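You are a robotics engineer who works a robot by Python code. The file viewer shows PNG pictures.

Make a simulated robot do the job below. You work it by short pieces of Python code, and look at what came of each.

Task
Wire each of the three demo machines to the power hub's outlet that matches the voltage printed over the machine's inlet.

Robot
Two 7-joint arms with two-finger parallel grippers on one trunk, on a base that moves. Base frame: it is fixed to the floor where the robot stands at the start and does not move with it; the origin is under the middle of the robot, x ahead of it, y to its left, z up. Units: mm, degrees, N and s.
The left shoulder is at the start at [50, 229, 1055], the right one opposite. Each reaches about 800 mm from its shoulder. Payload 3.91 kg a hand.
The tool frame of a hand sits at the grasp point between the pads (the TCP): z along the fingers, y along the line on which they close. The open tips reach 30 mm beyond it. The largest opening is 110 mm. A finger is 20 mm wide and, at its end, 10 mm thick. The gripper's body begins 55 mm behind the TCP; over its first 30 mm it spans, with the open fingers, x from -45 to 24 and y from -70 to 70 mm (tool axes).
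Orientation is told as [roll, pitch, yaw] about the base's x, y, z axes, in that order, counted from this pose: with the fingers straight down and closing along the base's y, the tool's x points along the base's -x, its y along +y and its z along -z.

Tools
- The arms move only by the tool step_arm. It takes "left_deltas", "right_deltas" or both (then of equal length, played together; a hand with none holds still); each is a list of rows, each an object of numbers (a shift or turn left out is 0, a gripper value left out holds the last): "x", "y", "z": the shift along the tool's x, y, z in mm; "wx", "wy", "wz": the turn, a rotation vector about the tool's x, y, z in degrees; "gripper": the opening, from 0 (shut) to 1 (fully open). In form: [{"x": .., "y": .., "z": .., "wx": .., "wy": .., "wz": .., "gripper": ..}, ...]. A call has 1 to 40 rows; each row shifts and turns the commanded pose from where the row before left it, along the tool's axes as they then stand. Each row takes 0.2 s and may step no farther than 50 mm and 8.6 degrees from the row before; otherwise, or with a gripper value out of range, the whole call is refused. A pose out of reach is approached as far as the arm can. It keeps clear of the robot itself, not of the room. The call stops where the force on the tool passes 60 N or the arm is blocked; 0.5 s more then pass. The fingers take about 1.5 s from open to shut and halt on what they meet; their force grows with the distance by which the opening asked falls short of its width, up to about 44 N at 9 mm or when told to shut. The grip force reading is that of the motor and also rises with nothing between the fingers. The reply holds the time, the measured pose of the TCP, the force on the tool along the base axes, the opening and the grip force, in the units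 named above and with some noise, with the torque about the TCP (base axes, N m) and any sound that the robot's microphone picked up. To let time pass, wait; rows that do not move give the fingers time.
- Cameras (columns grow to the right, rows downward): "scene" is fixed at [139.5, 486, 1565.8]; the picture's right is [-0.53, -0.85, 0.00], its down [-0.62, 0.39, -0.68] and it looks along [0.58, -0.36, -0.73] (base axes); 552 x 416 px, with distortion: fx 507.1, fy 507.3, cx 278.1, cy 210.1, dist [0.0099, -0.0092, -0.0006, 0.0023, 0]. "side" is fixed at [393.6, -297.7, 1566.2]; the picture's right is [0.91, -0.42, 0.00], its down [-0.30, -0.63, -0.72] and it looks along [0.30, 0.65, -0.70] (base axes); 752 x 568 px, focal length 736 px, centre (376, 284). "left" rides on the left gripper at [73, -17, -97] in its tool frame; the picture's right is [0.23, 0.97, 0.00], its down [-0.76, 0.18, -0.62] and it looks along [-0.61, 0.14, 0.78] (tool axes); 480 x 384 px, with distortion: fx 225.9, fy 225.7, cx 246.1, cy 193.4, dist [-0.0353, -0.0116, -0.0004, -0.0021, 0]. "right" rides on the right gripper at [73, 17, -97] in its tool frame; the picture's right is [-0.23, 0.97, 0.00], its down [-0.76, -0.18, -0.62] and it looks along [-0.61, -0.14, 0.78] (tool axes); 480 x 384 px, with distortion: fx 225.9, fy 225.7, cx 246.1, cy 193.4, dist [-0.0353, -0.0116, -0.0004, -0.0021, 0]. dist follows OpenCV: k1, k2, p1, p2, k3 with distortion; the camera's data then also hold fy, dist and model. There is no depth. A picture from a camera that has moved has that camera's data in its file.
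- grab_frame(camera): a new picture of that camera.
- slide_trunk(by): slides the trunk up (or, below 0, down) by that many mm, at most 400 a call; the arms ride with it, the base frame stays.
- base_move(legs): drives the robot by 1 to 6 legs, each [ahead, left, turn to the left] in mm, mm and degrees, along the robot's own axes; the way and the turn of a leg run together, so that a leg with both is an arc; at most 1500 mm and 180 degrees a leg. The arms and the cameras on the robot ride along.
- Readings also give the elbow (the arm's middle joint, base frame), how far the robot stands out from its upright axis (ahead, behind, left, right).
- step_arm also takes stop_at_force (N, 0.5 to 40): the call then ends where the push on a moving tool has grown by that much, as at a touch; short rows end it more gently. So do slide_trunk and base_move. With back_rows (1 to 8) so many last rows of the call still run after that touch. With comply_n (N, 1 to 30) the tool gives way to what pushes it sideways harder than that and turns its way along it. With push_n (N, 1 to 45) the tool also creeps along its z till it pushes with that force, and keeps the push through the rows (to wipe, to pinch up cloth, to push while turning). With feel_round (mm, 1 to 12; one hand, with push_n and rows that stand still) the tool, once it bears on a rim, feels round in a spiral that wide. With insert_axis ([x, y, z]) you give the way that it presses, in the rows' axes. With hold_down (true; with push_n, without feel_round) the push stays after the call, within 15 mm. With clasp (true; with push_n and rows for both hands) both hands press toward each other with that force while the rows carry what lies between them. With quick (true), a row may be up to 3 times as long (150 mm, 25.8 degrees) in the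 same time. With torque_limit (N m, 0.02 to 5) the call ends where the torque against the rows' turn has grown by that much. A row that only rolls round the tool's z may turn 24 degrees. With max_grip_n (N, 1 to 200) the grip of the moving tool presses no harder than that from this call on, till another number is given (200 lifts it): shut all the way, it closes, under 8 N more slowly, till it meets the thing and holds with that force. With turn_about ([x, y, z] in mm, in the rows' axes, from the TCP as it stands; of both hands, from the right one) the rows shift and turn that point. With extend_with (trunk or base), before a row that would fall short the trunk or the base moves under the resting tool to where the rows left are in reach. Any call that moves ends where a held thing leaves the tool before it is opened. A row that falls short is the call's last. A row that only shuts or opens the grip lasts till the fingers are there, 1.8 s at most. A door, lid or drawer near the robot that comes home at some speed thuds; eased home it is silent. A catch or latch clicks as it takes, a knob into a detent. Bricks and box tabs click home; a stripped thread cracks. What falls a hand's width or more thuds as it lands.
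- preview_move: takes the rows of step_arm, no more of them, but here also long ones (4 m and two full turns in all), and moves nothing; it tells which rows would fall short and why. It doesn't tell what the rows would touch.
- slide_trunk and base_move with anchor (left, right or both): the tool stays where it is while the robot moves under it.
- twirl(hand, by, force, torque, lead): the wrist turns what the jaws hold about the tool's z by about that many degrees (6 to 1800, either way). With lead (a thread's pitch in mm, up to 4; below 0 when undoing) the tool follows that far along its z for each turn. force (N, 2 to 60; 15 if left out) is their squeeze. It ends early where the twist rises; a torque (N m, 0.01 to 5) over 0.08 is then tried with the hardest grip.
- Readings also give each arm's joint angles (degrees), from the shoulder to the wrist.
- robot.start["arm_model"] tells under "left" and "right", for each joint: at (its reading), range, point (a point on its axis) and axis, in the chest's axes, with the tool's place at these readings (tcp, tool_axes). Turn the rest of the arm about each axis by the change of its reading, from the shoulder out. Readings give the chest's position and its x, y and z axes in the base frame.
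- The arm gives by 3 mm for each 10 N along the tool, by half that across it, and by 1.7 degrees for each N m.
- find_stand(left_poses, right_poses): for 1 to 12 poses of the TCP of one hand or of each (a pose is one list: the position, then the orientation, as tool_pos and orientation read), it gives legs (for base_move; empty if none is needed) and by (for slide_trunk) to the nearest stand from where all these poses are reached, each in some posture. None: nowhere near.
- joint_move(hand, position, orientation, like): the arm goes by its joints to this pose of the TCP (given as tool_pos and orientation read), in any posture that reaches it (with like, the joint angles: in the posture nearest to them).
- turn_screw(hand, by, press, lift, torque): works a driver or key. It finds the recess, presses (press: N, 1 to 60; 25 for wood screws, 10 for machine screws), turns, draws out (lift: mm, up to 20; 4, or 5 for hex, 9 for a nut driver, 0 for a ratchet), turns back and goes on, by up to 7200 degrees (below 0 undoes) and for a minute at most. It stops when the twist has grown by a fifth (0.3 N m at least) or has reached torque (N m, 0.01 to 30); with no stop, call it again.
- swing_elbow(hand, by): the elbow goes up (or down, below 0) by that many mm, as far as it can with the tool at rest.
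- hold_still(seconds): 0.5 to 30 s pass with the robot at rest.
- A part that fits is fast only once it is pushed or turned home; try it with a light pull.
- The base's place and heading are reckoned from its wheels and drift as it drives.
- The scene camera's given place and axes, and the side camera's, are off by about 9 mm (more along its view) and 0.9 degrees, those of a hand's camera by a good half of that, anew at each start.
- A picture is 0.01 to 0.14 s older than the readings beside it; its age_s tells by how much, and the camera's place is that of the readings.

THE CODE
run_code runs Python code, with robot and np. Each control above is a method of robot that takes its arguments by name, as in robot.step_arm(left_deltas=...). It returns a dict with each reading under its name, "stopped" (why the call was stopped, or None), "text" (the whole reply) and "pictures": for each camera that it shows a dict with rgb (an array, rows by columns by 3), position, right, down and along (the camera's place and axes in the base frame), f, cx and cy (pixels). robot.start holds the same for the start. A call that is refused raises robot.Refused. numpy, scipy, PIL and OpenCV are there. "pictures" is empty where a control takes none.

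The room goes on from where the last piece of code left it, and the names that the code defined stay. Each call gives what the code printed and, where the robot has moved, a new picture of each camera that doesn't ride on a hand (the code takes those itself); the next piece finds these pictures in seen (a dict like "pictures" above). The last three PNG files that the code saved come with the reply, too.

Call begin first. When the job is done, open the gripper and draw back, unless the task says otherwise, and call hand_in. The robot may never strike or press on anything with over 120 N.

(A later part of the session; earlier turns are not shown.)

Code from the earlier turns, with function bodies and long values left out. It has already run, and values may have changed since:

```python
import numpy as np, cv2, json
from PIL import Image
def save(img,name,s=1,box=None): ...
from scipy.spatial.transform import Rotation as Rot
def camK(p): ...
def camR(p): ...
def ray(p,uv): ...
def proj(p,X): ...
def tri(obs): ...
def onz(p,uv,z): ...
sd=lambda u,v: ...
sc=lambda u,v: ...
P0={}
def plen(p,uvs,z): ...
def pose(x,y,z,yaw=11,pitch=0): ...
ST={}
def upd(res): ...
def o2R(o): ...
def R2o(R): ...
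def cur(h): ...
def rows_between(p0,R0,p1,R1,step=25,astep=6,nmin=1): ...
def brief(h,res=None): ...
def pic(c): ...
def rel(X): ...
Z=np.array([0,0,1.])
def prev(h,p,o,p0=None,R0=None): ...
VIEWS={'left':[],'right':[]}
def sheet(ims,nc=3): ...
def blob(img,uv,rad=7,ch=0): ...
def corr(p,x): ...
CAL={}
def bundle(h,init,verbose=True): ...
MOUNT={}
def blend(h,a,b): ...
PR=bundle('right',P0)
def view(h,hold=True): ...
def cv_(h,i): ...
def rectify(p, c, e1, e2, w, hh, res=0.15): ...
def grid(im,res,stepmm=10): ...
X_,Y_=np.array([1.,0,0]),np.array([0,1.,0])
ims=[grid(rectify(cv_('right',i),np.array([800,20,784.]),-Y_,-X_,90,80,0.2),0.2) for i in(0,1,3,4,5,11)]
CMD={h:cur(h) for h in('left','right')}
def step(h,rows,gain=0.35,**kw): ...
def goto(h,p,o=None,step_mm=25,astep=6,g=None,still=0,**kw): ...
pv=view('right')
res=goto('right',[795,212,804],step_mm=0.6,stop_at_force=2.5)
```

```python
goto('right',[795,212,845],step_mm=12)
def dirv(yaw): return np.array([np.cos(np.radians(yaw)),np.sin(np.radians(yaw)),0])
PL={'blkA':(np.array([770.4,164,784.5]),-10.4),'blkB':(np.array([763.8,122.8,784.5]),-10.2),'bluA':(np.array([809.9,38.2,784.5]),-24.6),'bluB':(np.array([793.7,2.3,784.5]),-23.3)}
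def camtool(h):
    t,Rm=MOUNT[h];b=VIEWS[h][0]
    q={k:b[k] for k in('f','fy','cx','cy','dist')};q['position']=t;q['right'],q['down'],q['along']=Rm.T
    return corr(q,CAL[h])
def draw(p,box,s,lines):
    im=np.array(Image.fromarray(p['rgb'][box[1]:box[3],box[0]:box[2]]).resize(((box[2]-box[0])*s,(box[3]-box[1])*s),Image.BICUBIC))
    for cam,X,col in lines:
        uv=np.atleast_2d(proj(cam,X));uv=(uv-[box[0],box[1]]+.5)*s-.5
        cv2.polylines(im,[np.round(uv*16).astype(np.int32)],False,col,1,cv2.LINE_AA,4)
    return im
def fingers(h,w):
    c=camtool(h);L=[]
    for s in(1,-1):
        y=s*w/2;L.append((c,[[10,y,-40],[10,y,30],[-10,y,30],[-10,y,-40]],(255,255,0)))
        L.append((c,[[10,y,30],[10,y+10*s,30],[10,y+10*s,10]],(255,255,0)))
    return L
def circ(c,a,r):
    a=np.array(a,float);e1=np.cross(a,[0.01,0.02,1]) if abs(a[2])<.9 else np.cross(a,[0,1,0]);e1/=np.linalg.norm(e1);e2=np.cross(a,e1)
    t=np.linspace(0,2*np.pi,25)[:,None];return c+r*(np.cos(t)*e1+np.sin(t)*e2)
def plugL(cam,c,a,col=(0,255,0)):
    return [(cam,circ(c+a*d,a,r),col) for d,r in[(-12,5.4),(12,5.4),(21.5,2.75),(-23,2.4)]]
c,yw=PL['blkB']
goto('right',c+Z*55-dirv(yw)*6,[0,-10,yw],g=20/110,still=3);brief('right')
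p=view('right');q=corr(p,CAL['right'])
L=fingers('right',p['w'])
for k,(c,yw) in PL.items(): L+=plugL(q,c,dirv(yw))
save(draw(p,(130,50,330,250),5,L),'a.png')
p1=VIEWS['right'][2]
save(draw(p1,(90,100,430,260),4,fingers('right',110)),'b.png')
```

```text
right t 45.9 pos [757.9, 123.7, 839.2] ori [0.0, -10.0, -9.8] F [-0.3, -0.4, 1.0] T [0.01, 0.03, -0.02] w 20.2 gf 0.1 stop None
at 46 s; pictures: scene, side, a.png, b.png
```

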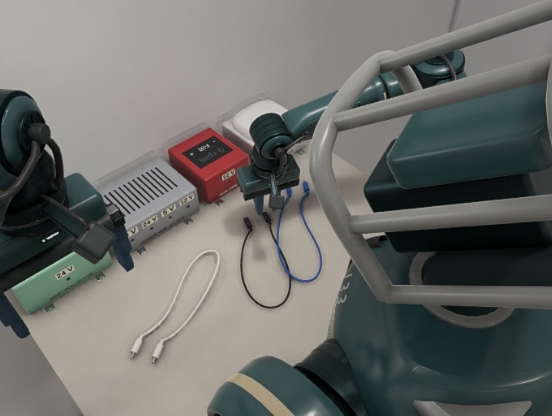

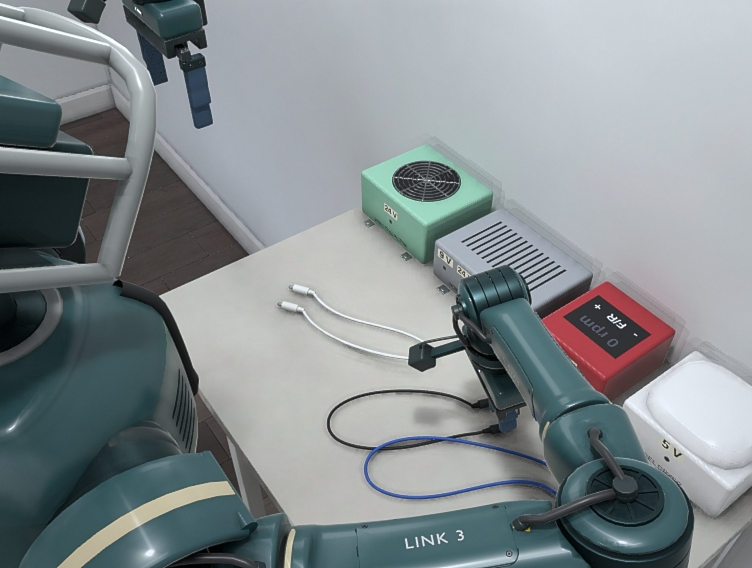

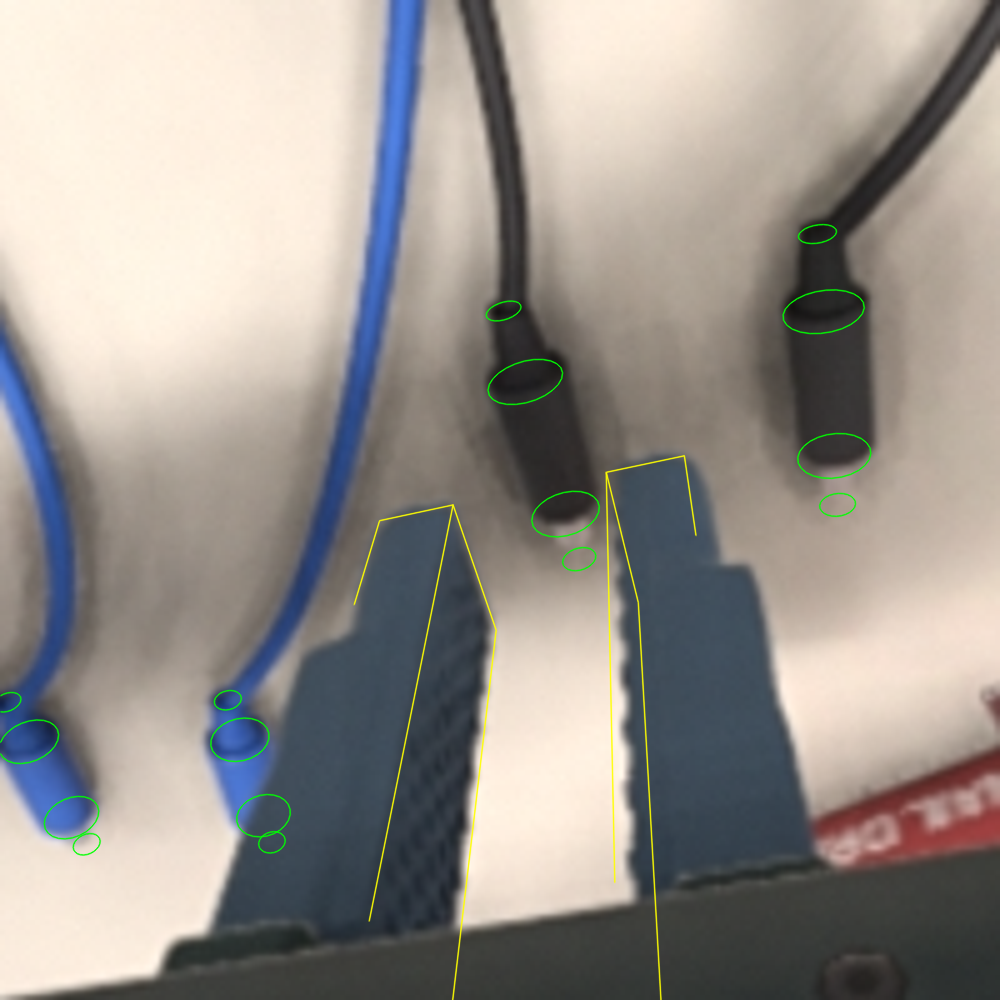

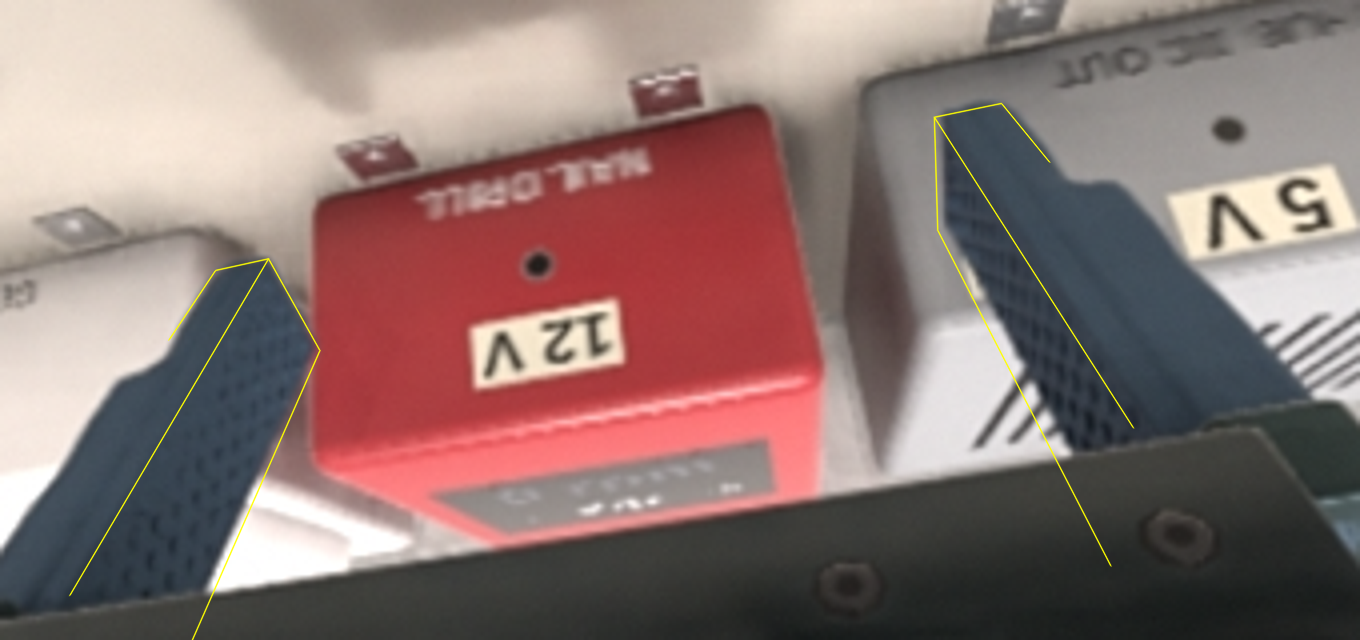

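```python
TILT=5.;ZT=779.4;ZP=ZT+5.4
def grasp_pose(c,yw,back=3.0,clear=0.8):
    t=np.radians(TILT);z=ZT+clear+30*np.cos(t)+10*np.sin(t)
    p=np.array([c[0],c[1],0])-dirv(yw)*(back+(z-ZP)*np.tan(t))+Z*z
    return p,[0,-TILT,yw]
c,yw=PL['blkB'];gp,go=grasp_pose(c,yw);print(gp)
goto('right',gp+Z*14,go,step_mm=8,still=2);brief('right')
res=goto('right',gp,go,step_mm=1.5,stop_at_force=3,still=2);brief('right')
p=view('right');q=corr(p,CAL['right'])
L=fingers('right',p['w'])+plugL(q,c,dirv(yw))
save(draw(p,(150,70,330,250),5,L),'a.png')
```

```text
[758.6  123.74 810.96]
right t 47.4 pos [757.8, 123.9, 823.8] ori [-0.2, -5.2, -10.2] F [-1.2, -0.2, 0.2] T [0.0, -0.01, 0.01] w 20.2 gf 0.0 stop None
right t 49.9 pos [758.0, 123.6, 810.7] ori [0.0, -4.8, -10.3] F [-0.1, 0.0, 0.6] T [-0.02, 0.06, -0.01] w 20.1 gf 0.1 stop None
at 50 s; pictures: scene, side, a.png
```

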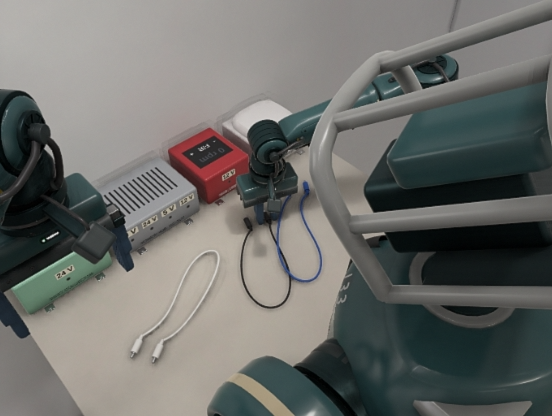

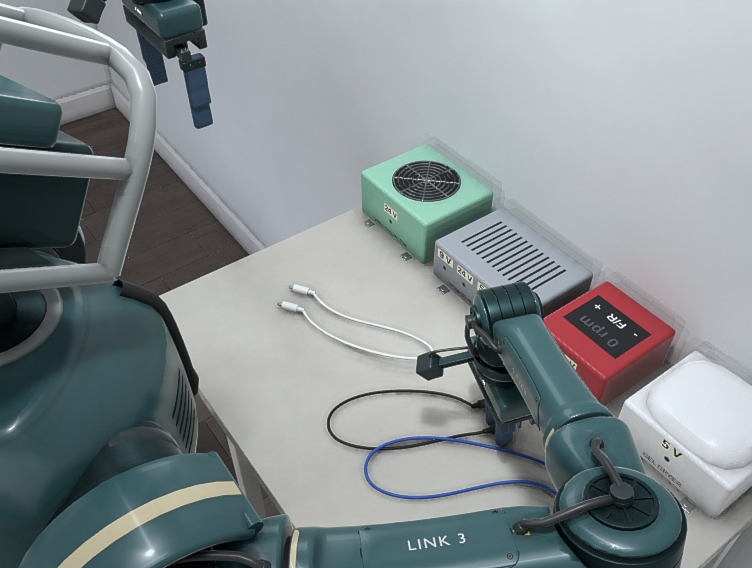

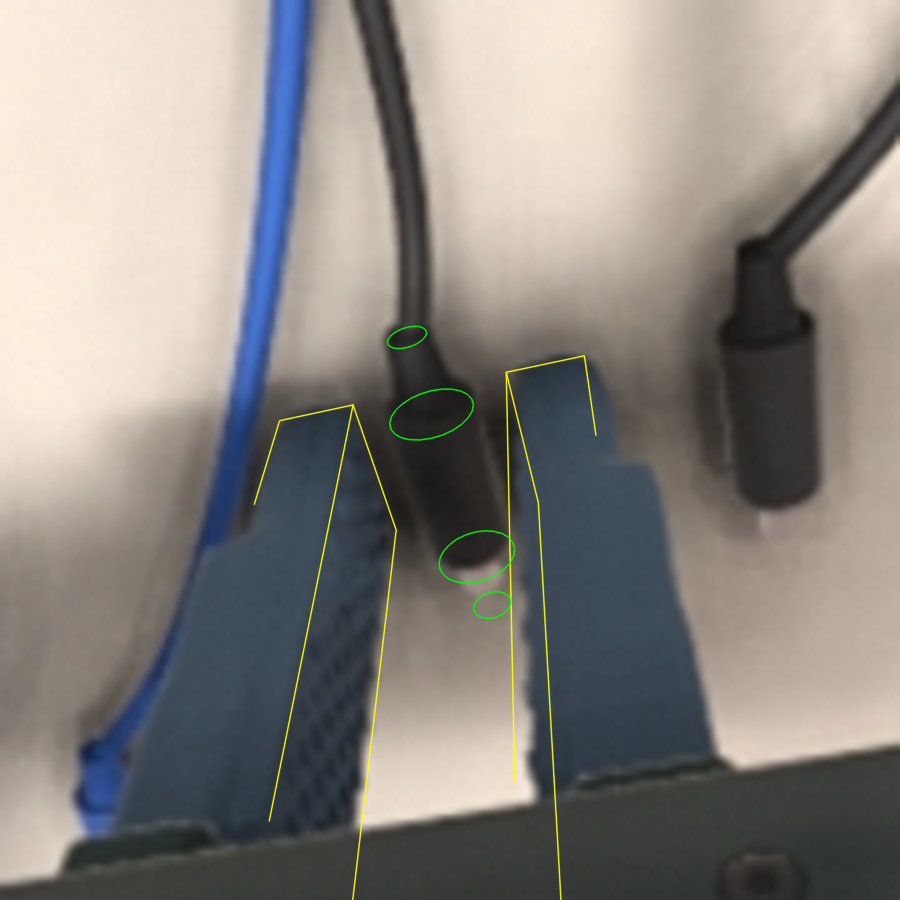

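```python
goto('right',CMD['right'][0]-dirv(yw)*0.6)
res=step('right',[dict(gripper=0.0),dict(x=0.),dict(x=0.)]);brief('right')
pa=view('right')
goto('right',CMD['right'][0]+Z*30,step_mm=6,still=2);brief('right')
p=view('right')
t=np.radians(TILT);AX=np.array([-np.cos(t),0,np.sin(t)])
Rg=o2R(go);PC=Rg.T@(np.array([c[0],c[1],ZP])-gp)+AX*(-0.3);print(PC)
ct=camtool('right')
L=fingers('right',p['w'])+plugL(ct,PC,AX)
save(np.hstack([draw(pa,(190,100,290,220),6,L),draw(p,(190,100,290,220),6,L)]),'a.png')
```

```text
right t 51.7 pos [758.1, 123.8, 810.7] ori [0.0, -4.8, -10.3] F [0.2, -0.2, 2.4] T [0.03, 0.0, 0.04] w 10.5 gf 44.1 stop None
right t 53.7 pos [760.4, 123.2, 841.9] ori [0.0, -4.8, -10.3] F [-0.2, 0.6, -0.3] T [0.03, -0.01, 0.02] w 10.5 gf 44.1 stop None
[-2.69 -0.   26.49]
at 54 s; pictures: scene, side, a.png
```

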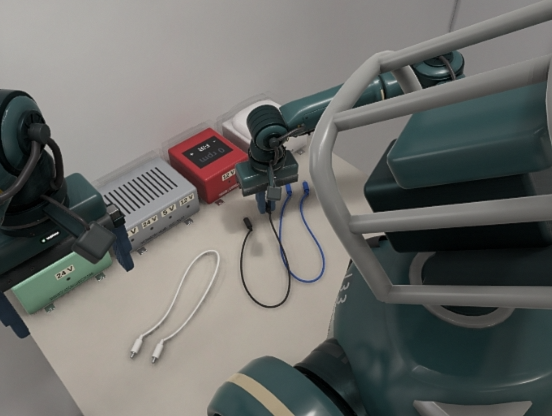

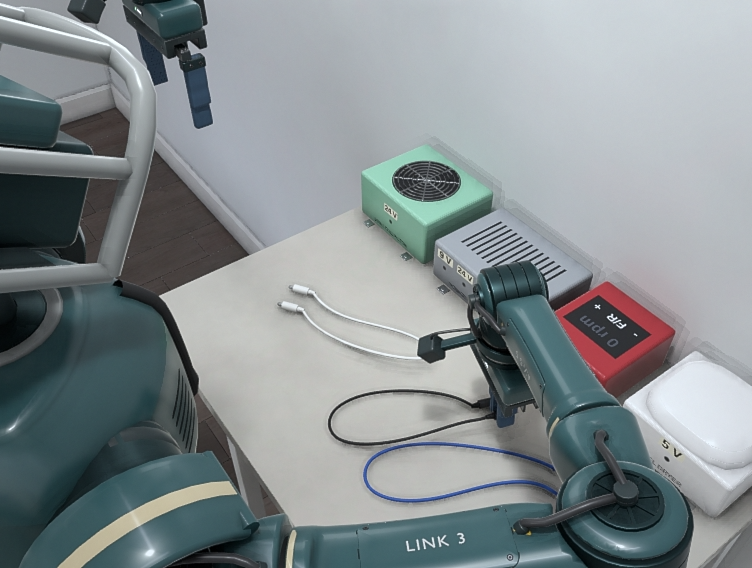

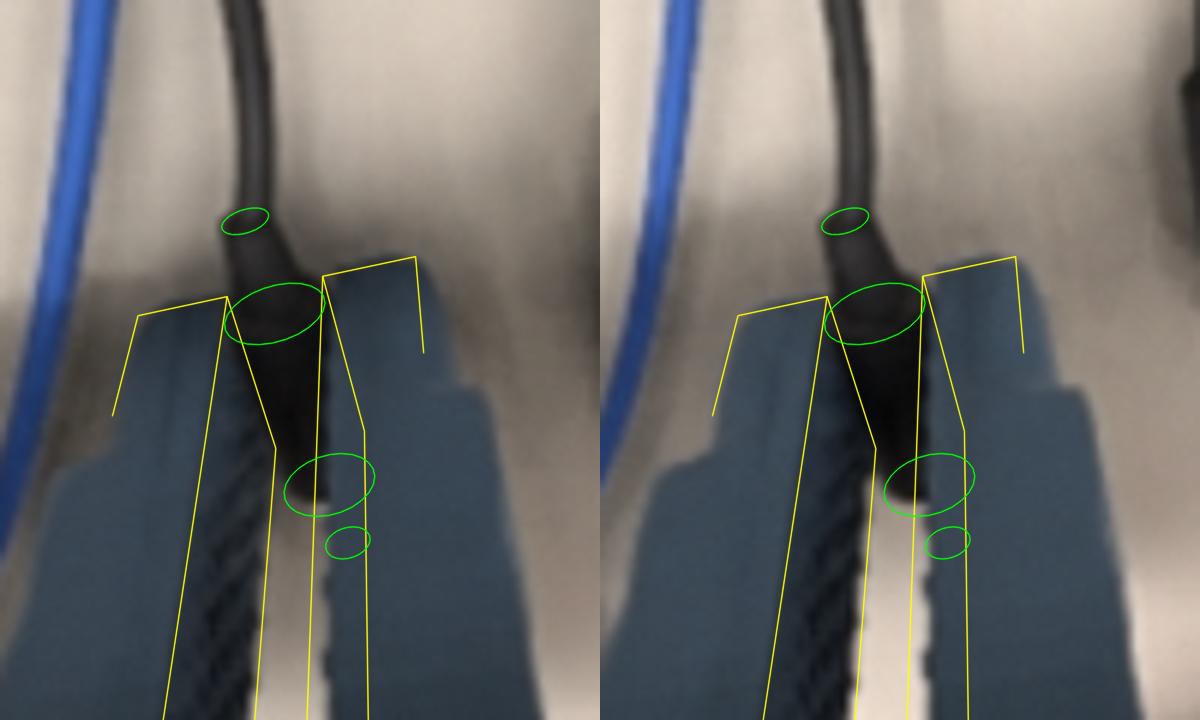

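```python
YAW=10.5;U=dirv(YAW);V=np.cross(Z,U)
RI=o2R([0,-TILT,YAW]);TIP=PC+AX*20.5
SOCK={k:np.array([v[0],v[1],814.0]) for k,v in PR.items()}
def ins_pose(S,gap,dv=0,dz=0): return S-U*gap+V*dv+Z*dz-RI@TIP
def sockview(h,k,rad=7):
    p=view(h);q=corr(p,CAL[h]);S=SOCK[k];uv=proj(q,S)
    c,n=blob(p['rgb'],uv,rad=rad);o,v=ray(q,c);X=o+v*((S-o)@U)/(v@U)
    print('socket pred',uv,'seen',c,n,'dV,dZ',(X-S)@V,(X-S)[2])
    return p,q,c,X
S=SOCK['r12']
goto('right',ins_pose(S,40,10,4),RI,step_mm=12,astep=4)
goto('right',ins_pose(S,12,8),RI,step_mm=6,still=2);brief('right')
p,q,c_,X=sockview('right','r12')
im1=draw(p,(190,100,310,230),6,[(q,circ(S,U,3),(0,255,0))]+plugL(ct,PC,AX))
goto('right',ins_pose(S,10,-34),RI,step_mm=8,still=2);brief('right')
p,q,c_,X=sockview('right','r12')
im2=draw(p,(220,100,340,230),6,[(q,circ(S,U,3),(0,255,0))]+plugL(ct,PC,AX))
save(np.hstack([im1,im2]),'a.png')
```

```text
right t 57.3 pos [834.3, 149.0, 839.7] ori [-0.1, -4.9, 10.3] F [-1.0, -0.3, 0.3] T [0.0, -0.04, 0.03] w 10.5 gf 43.9 stop None
socket pred [242.21 202.37] seen [241.79 201.97] 46 dV,dZ -0.31480764001863754 -0.4653858581893928
right t 59.9 pos [843.6, 109.9, 840.1] ori [-0.1, -4.9, 10.3] F [-0.5, 0.0, -0.6] T [0.03, 0.01, -0.02] w 10.5 gf 44.1 stop None
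socket pred [294.58 190.35] seen [295.37 189.58] 67 dV,dZ 0.7008809129527175 -0.6432516349713069
at 61 s; pictures: scene, side, a.png
```

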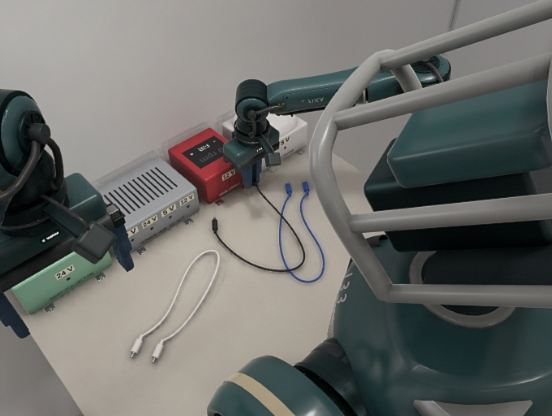

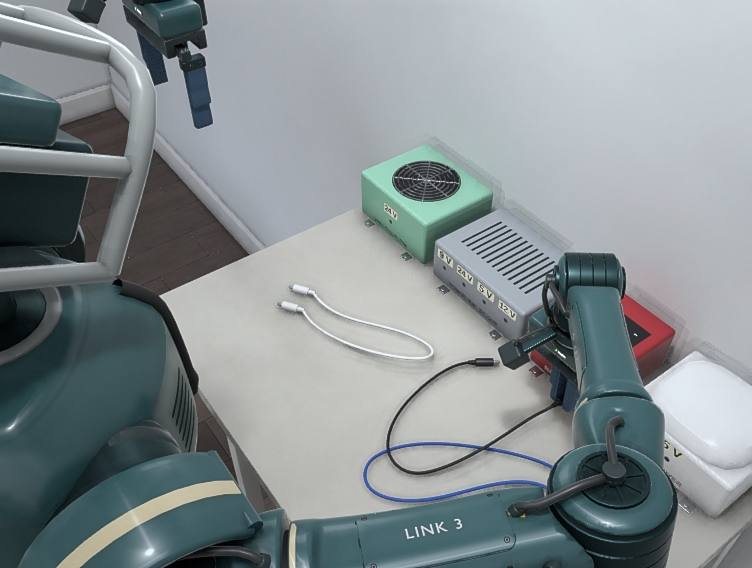

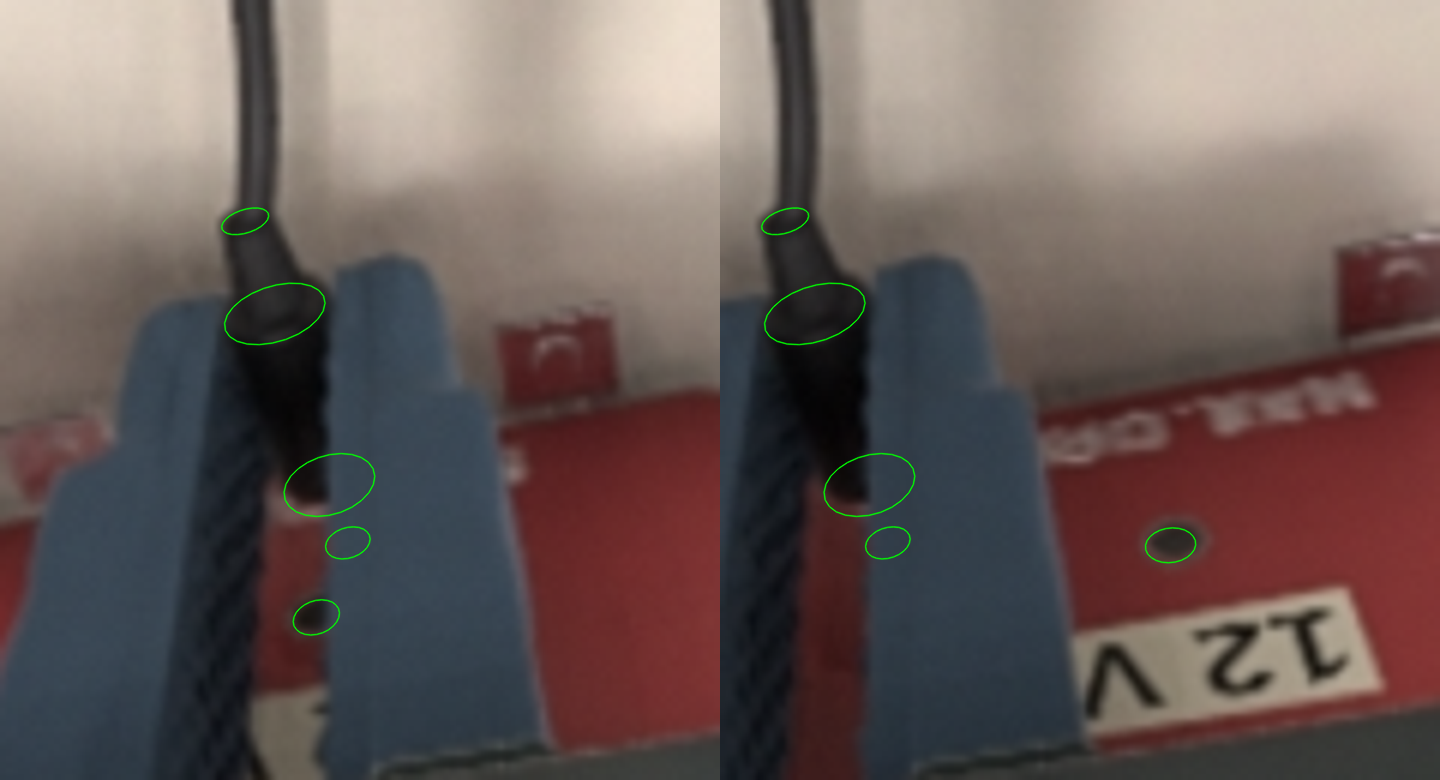

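```python
SOCK['r12']=S=S+V*0.3-Z*0.4
def tipstate(h,S):
    p,R=cur(h);d=p+R@TIP-S
    print('  tip u,v,z',np.round([d@U,d@V,d[2]],1),'F u,v,z',np.round([np.dot(ST[h+'_wrist_force'],a) for a in(U,V,Z)],1),'T',ST[h+'_wrist_torque'],'w',ST[h+'_gripper_width'])
goto('right',ins_pose(S,8),RI,step_mm=8,still=2);tipstate('right',S)
goto('right',ins_pose(S,4),RI,step_mm=2,still=2);tipstate('right',S)
res=goto('right',ins_pose(S,-6),RI,step_mm=0.5,stop_at_force=4);tipstate('right',S)
print(res['text'][-400:])
p=view('right');tipstate('right',S);save(draw(p,(190,100,310,230),6,[]),'a.png')
```

```text
tip u,v,z [-8.5  0.7 -0. ] F u,v,z [-0.3  0.3  0.7] T [0.0, 0.0, 0.02] w 10.5
  tip u,v,z [-4.6  0.   1.1] F u,v,z [-0.2  0.2  0.3] T [-0.01, 0.01, 0.01] w 10.5
STOPPED stopped in row 14 (right hand): the force on the tool changed by as much as was asked; the commanded pose now lies on the row's line, as far along as the tool got
  tip u,v,z [ 1.6 -0.1 -0.7] F u,v,z [-1.3 -0.4  1.8] T [0.0, -0.02, -0.02] w 10.5
(down, up): [-278.0, 225.0]
robot x, y, heading: [263.2, 173.0, 10.2]
stands out: [611.0, 295.0, 555.0, 408.0]
chest position: [263.0, 173.1, 1057.0]
chest axes: [[0.9837, 0.1796, 0.0002], [-0.1796, 0.9837, 0.0], [-0.0002, -0.0001, 1.0]]
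stopped in row 14 (right hand): the force on the tool changed by as much as was asked; the commanded pose now lies on the row's line, as far along as the tool got
  tip u,v,z [ 1.6 -0.1 -0.7] F u,v,z [-0.7 -0.9  2.2] T [0.02, -0.03, -0.01] w 10.5
at 68 s; pictures: scene, side, a.png
```

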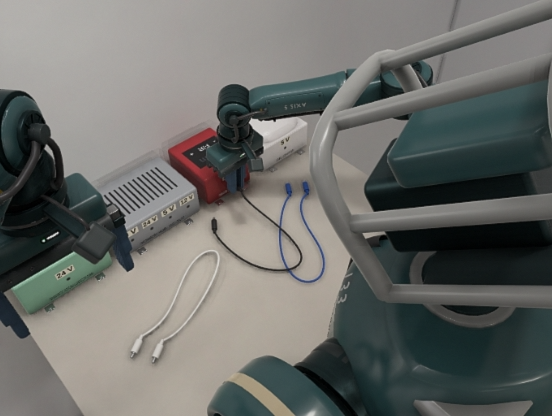

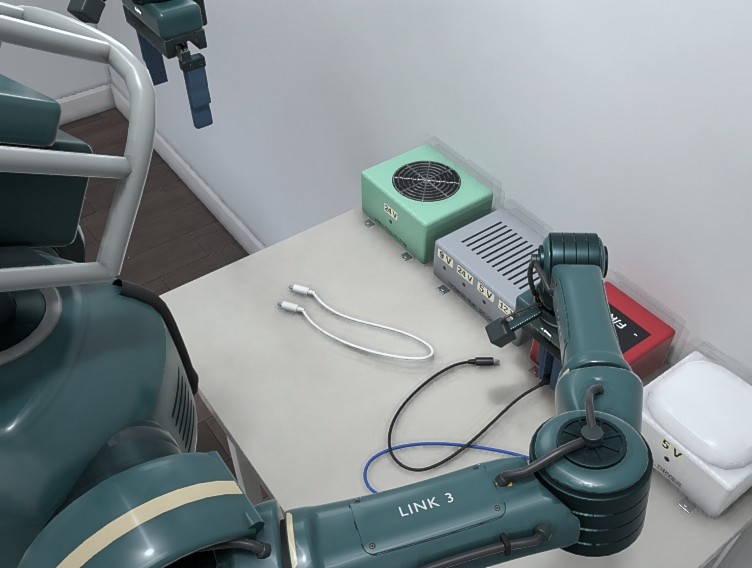

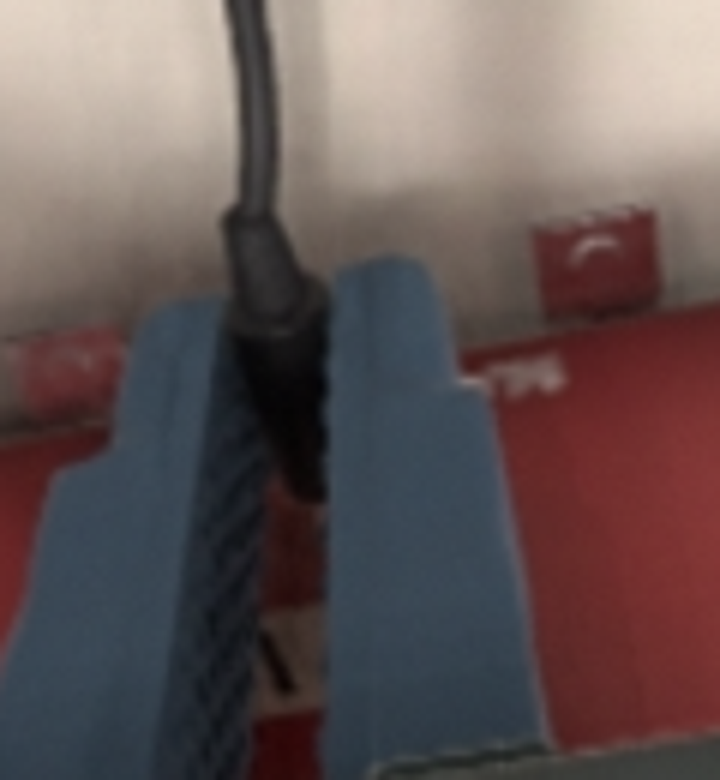

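```python
def extra(res):
    return [l for l in res['text'].split('\n') if not l.startswith(('left','right_','right j','t:','trunk','robot x','stands','chest'))]
res=step('right',[dict(x=0.)]*5,push_n=15,feel_round=2.5,insert_axis=[float(a) for a in AX])
print(extra(res));tipstate('right',S)
p=view('right');tipstate('right',S);save(draw(p,(190,100,310,230),6,[]),'a.png')
```

```text
['the right tool went since the first touch: [6.9, 0.9, 1.0]', 'heard: snap', 'stopped in row 5 (right hand): it sank and bears again, or is held from two sides; the commanded pose is now the measured one']
  tip u,v,z [10.2 -0.3 -0.6] F u,v,z [-2.1 -0.8  1.6] T [-0.02, -0.07, -0.01] w 10.5
  tip u,v,z [10.2 -0.3 -0.6] F u,v,z [-1.3 -0.5  2.5] T [-0.03, -0.03, -0.02] w 10.5
at 73 s; pictures: scene, side, a.png
```

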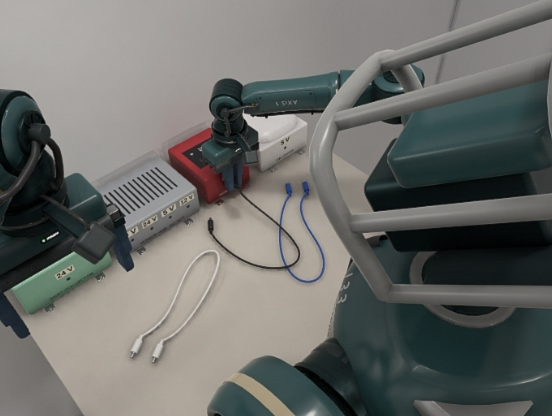

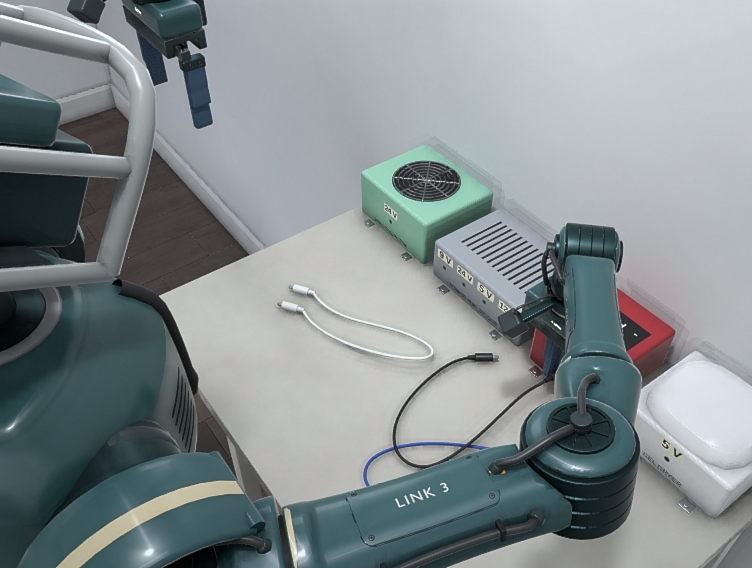

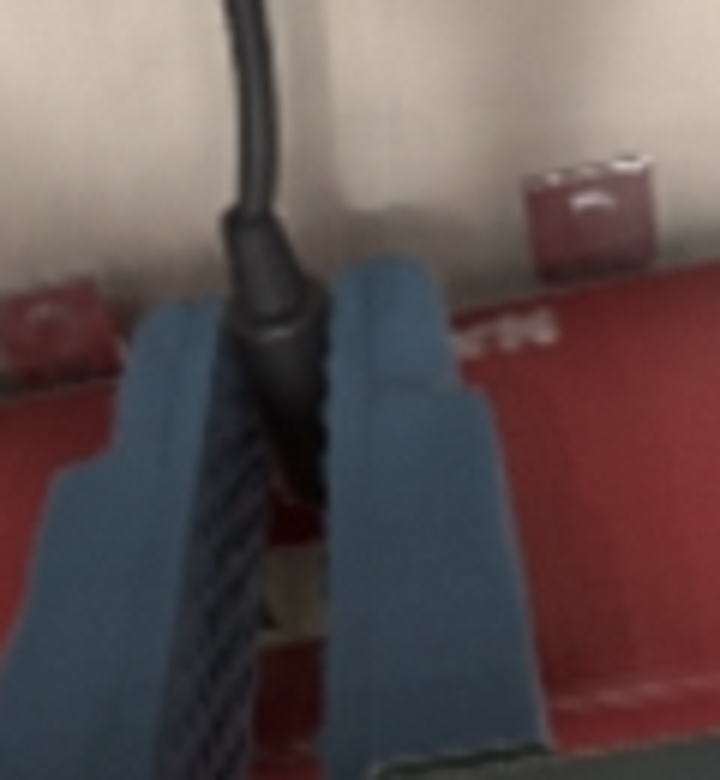

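```python
def axrows(d,n): return [dict(x=float(AX[0]*d/n),z=float(AX[2]*d/n)) for _ in range(n)]
res=step('right',axrows(-2.0,12),stop_at_force=4);print(extra(res));tipstate('right',S)
upd(robot.hold_still(seconds=0.6));tipstate('right',S)
res=step('right',axrows(4,16),stop_at_force=12);print(extra(res));tipstate('right',S)
upd(robot.hold_still(seconds=0.6));tipstate('right',S)
```

```text
["stopped in row 12 (right hand): the force on the tool changed by as much as was asked; the commanded pose now lies on the row's line, as far along as the tool got"]
  tip u,v,z [10.2 -0.3 -0.6] F u,v,z [ 1.1 -0.9  0.5] T [0.0, -0.07, -0.03] w 10.5
  tip u,v,z [10.2 -0.3 -0.6] F u,v,z [ 2.  -2.1  2.4] T [-0.01, -0.09, -0.03] w 10.5
[]
  tip u,v,z [10.1 -0.4 -0.6] F u,v,z [-6.5 -1.7  3.4] T [-0.07, -0.03, -0.07] w 10.5
  tip u,v,z [10.1 -0.4 -0.6] F u,v,z [-7.1 -1.8  3.3] T [-0.04, 0.01, -0.04] w 10.5
at 81 s; pictures: scene, side
```

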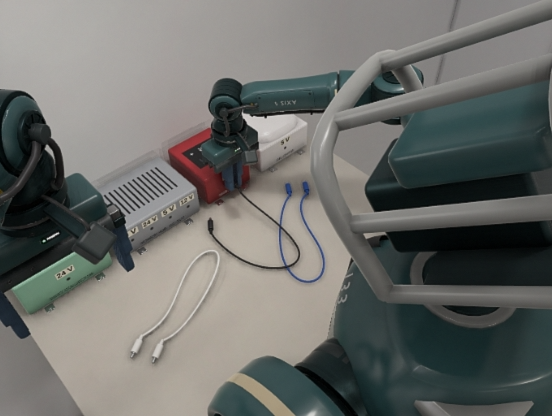

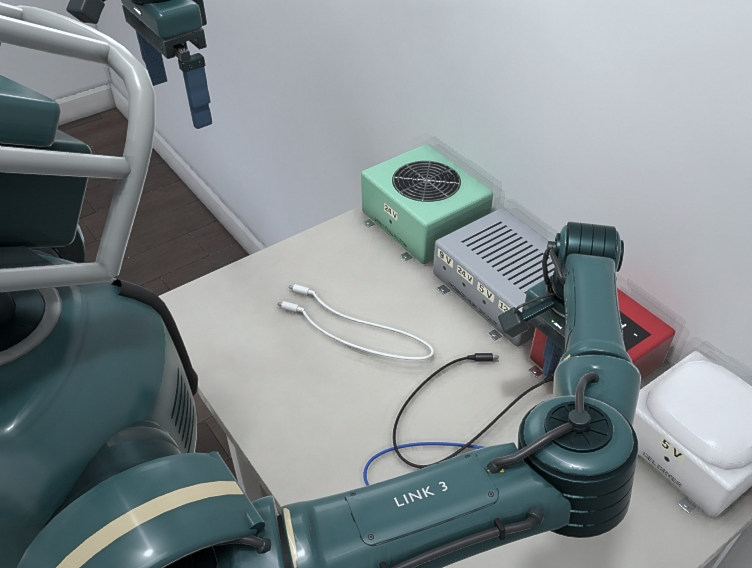

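```python
def release(h,S,back=0,w=22):
    if back: step(h,axrows(-back,3)+[dict(x=0.)])
    tipstate(h,S)
    res=step(h,[dict(gripper=w/110),dict(x=0.),dict(x=0.)]);print(extra(res));tipstate(h,S)
    CMD[h]=cur(h)
    res=goto(h,CMD[h][0]+Z*22-U*4,step_mm=4,stop_at_force=5);print(extra(res))
release('right',S,2.4)
goto('right',CMD['right'][0]+Z*8-U*10,step_mm=8,still=2,g=50/110)
p=view('right');q=corr(p,CAL['right'])
save(draw(p,(140,20,380,220),4,plugL(q,S-U*11,U)),'a.png')
print(ST['right_elbow'])
```

```text
tip u,v,z [10.3 -0.2 -0.6] F u,v,z [-2.4 -1.1  3.3] T [-0.06, 0.0, 0.0] w 10.5
[]
  tip u,v,z [10.2 -0.3 -0.6] F u,v,z [ 0.1 -0.1  0.3] T [0.0, -0.01, -0.01] w 22.3
[]
[658.2, -96.5, 1083.2]
at 86 s; pictures: scene, side, a.png
```

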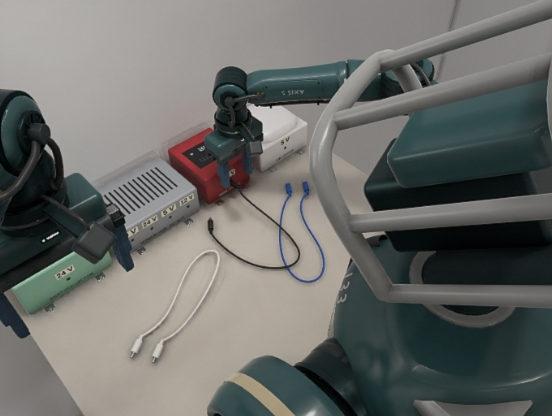

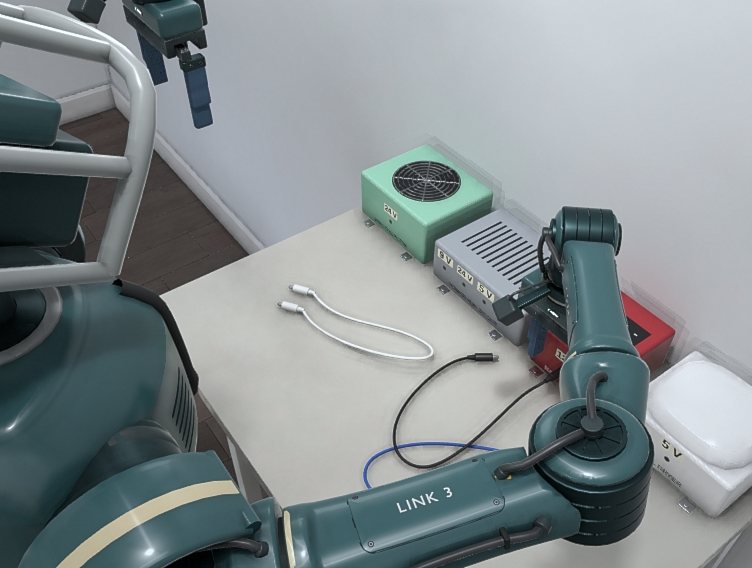

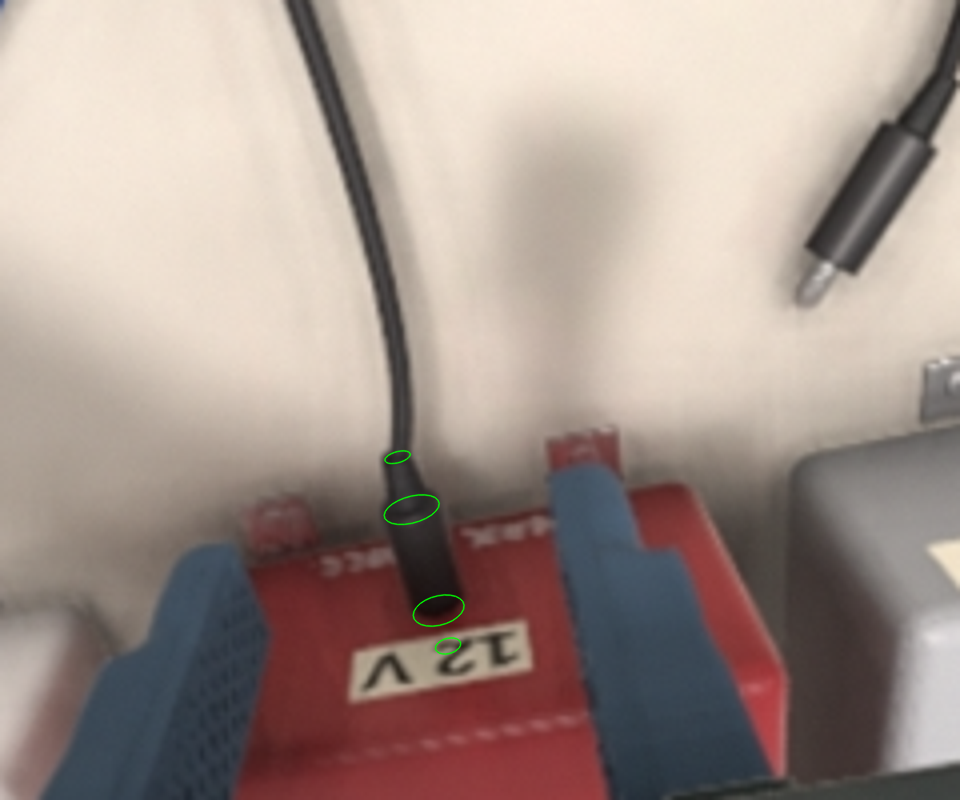

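```python
def plugL(cam,c,a,col=(0,255,0)):
    return [(cam,circ(c+a*d,a,r),col) for d,r in[(-12,5.4),(11,5.4),(20.5,2.75),(-23,2.4)]]
def px(u,v,box,s): return ((u+.5)/s-.5+box[0],(v+.5)/s-.5+box[1])
def plug_from(q,rear,front):
    a=onz(q,rear,ZP);b=onz(q,front,ZP);d=b-a;yw=np.degrees(np.arctan2(d[1],d[0]))
    print('len',np.linalg.norm(d),'c',(a+b)/2,'yaw',yw);return (a+b)/2+dirv(yw)*0.5,yw
box=(140,20,380,220)
c,yw=plug_from(q,px(908,137,box,4),px(833,258,box,4));qprev=q;pprev=p
gp,go=grasp_pose(c,yw);print(gp, (c-SOCK['h12'])@U)
goto('right',gp+Z*62,go,g=24/110,step_mm=15)
goto('right',gp+Z*26,go,still=2,step_mm=12);brief('right')
p=view('right');q=corr(p,CAL['right'])
save(np.hstack([draw(p,(170,50,330,210),5,plugL(q,c,dirv(yw))+fingers('right',p['w'])),draw(pprev,(300,10,400,170),5,plugL(qprev,c,dirv(yw)))]),'a.png')
```

```text
len 22.506542750021854 c [803.58 232.23 784.8 ] yaw -23.898316662604664
[799.2  234.17 810.96] -51.175244006707544
right t 89.2 pos [797.8, 235.4, 837.4] ori [0.0, -4.9, -23.6] F [0.2, -0.3, -1.2] T [-0.02, -0.03, 0.01] w 24.1 gf 0.0 stop None
at 90 s; pictures: scene, side, a.png
```

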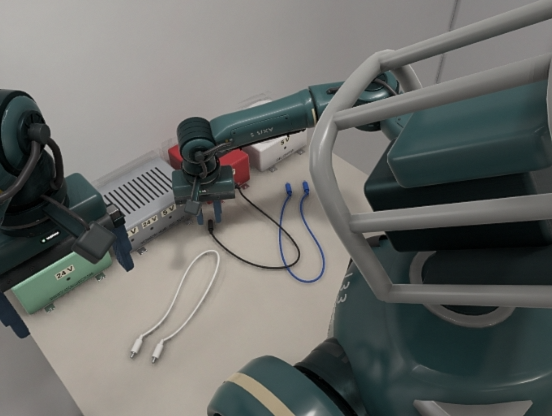

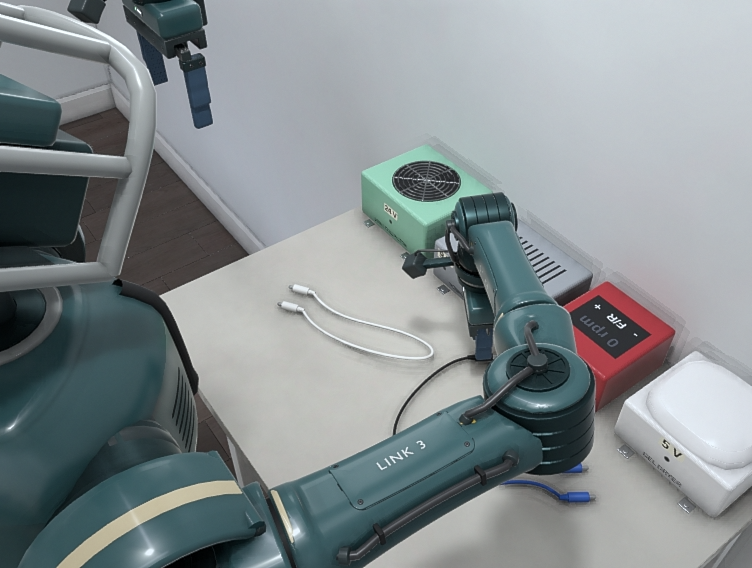

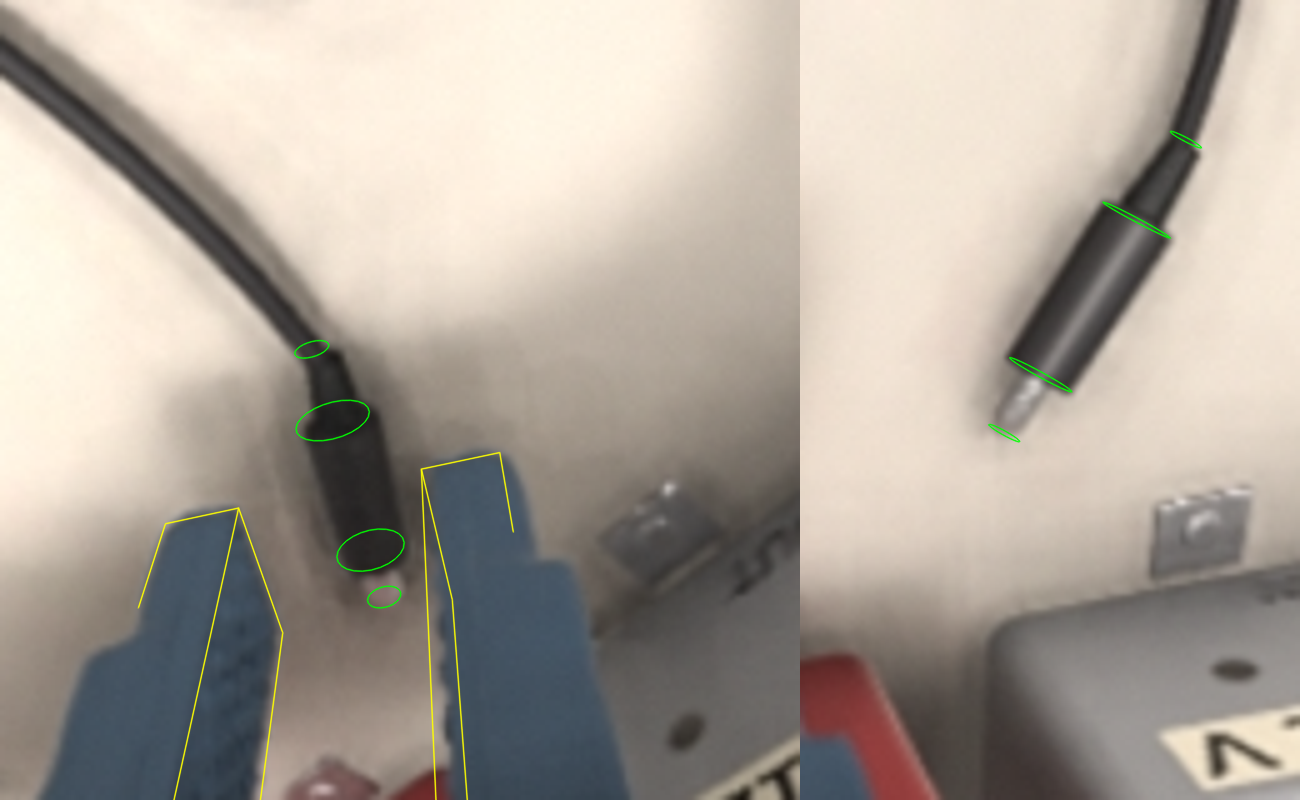

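```python
def do_grasp(h,c,yw,lift=30):
    gp,go=grasp_pose(c,yw)
    goto(h,gp+Z*13,go,step_mm=7,still=2)
    res=goto(h,gp,go,step_mm=1.5,stop_at_force=3,still=2);brief(h)
    p=view(h);q=corr(p,CAL[h])
    im=draw(p,(200,100,300,220),6,fingers(h,p['w'])+plugL(q,c,dirv(yw)))
    if res['stopped']: save(im,'a.png');return False
    step(h,[dict(gripper=0.0),dict(x=0.),dict(x=0.)]);brief(h)
    goto(h,CMD[h][0]+Z*lift,step_mm=6,still=2);brief(h)
    p=view(h);save(np.hstack([im,draw(p,(200,100,300,220),6,fingers(h,p['w'])+plugL(camtool(h),PC,AX))]),'a.png');return True
c=c+np.cross(Z,dirv(yw))*0.5+dirv(yw)*0.2;yw-=1
do_grasp('right',c,yw)
```

```text
right t 93.0 pos [799.3, 235.2, 810.1] ori [0.1, -4.9, -25.3] F [1.6, 0.1, 2.5] T [0.01, 0.01, -0.01] w 24.2 gf 0.2 stop None
right t 94.7 pos [799.0, 235.1, 810.1] ori [-0.1, -4.9, -25.2] F [-0.2, -0.2, 3.5] T [0.02, -0.01, -0.02] w 10.7 gf 43.7 stop None
right t 96.2 pos [800.2, 234.6, 840.4] ori [-0.1, -4.9, -25.2] F [-0.4, 0.6, 0.4] T [-0.03, 0.01, -0.05] w 10.7 gf 43.8 stop None
at 97 s; pictures: scene, side, a.png
```

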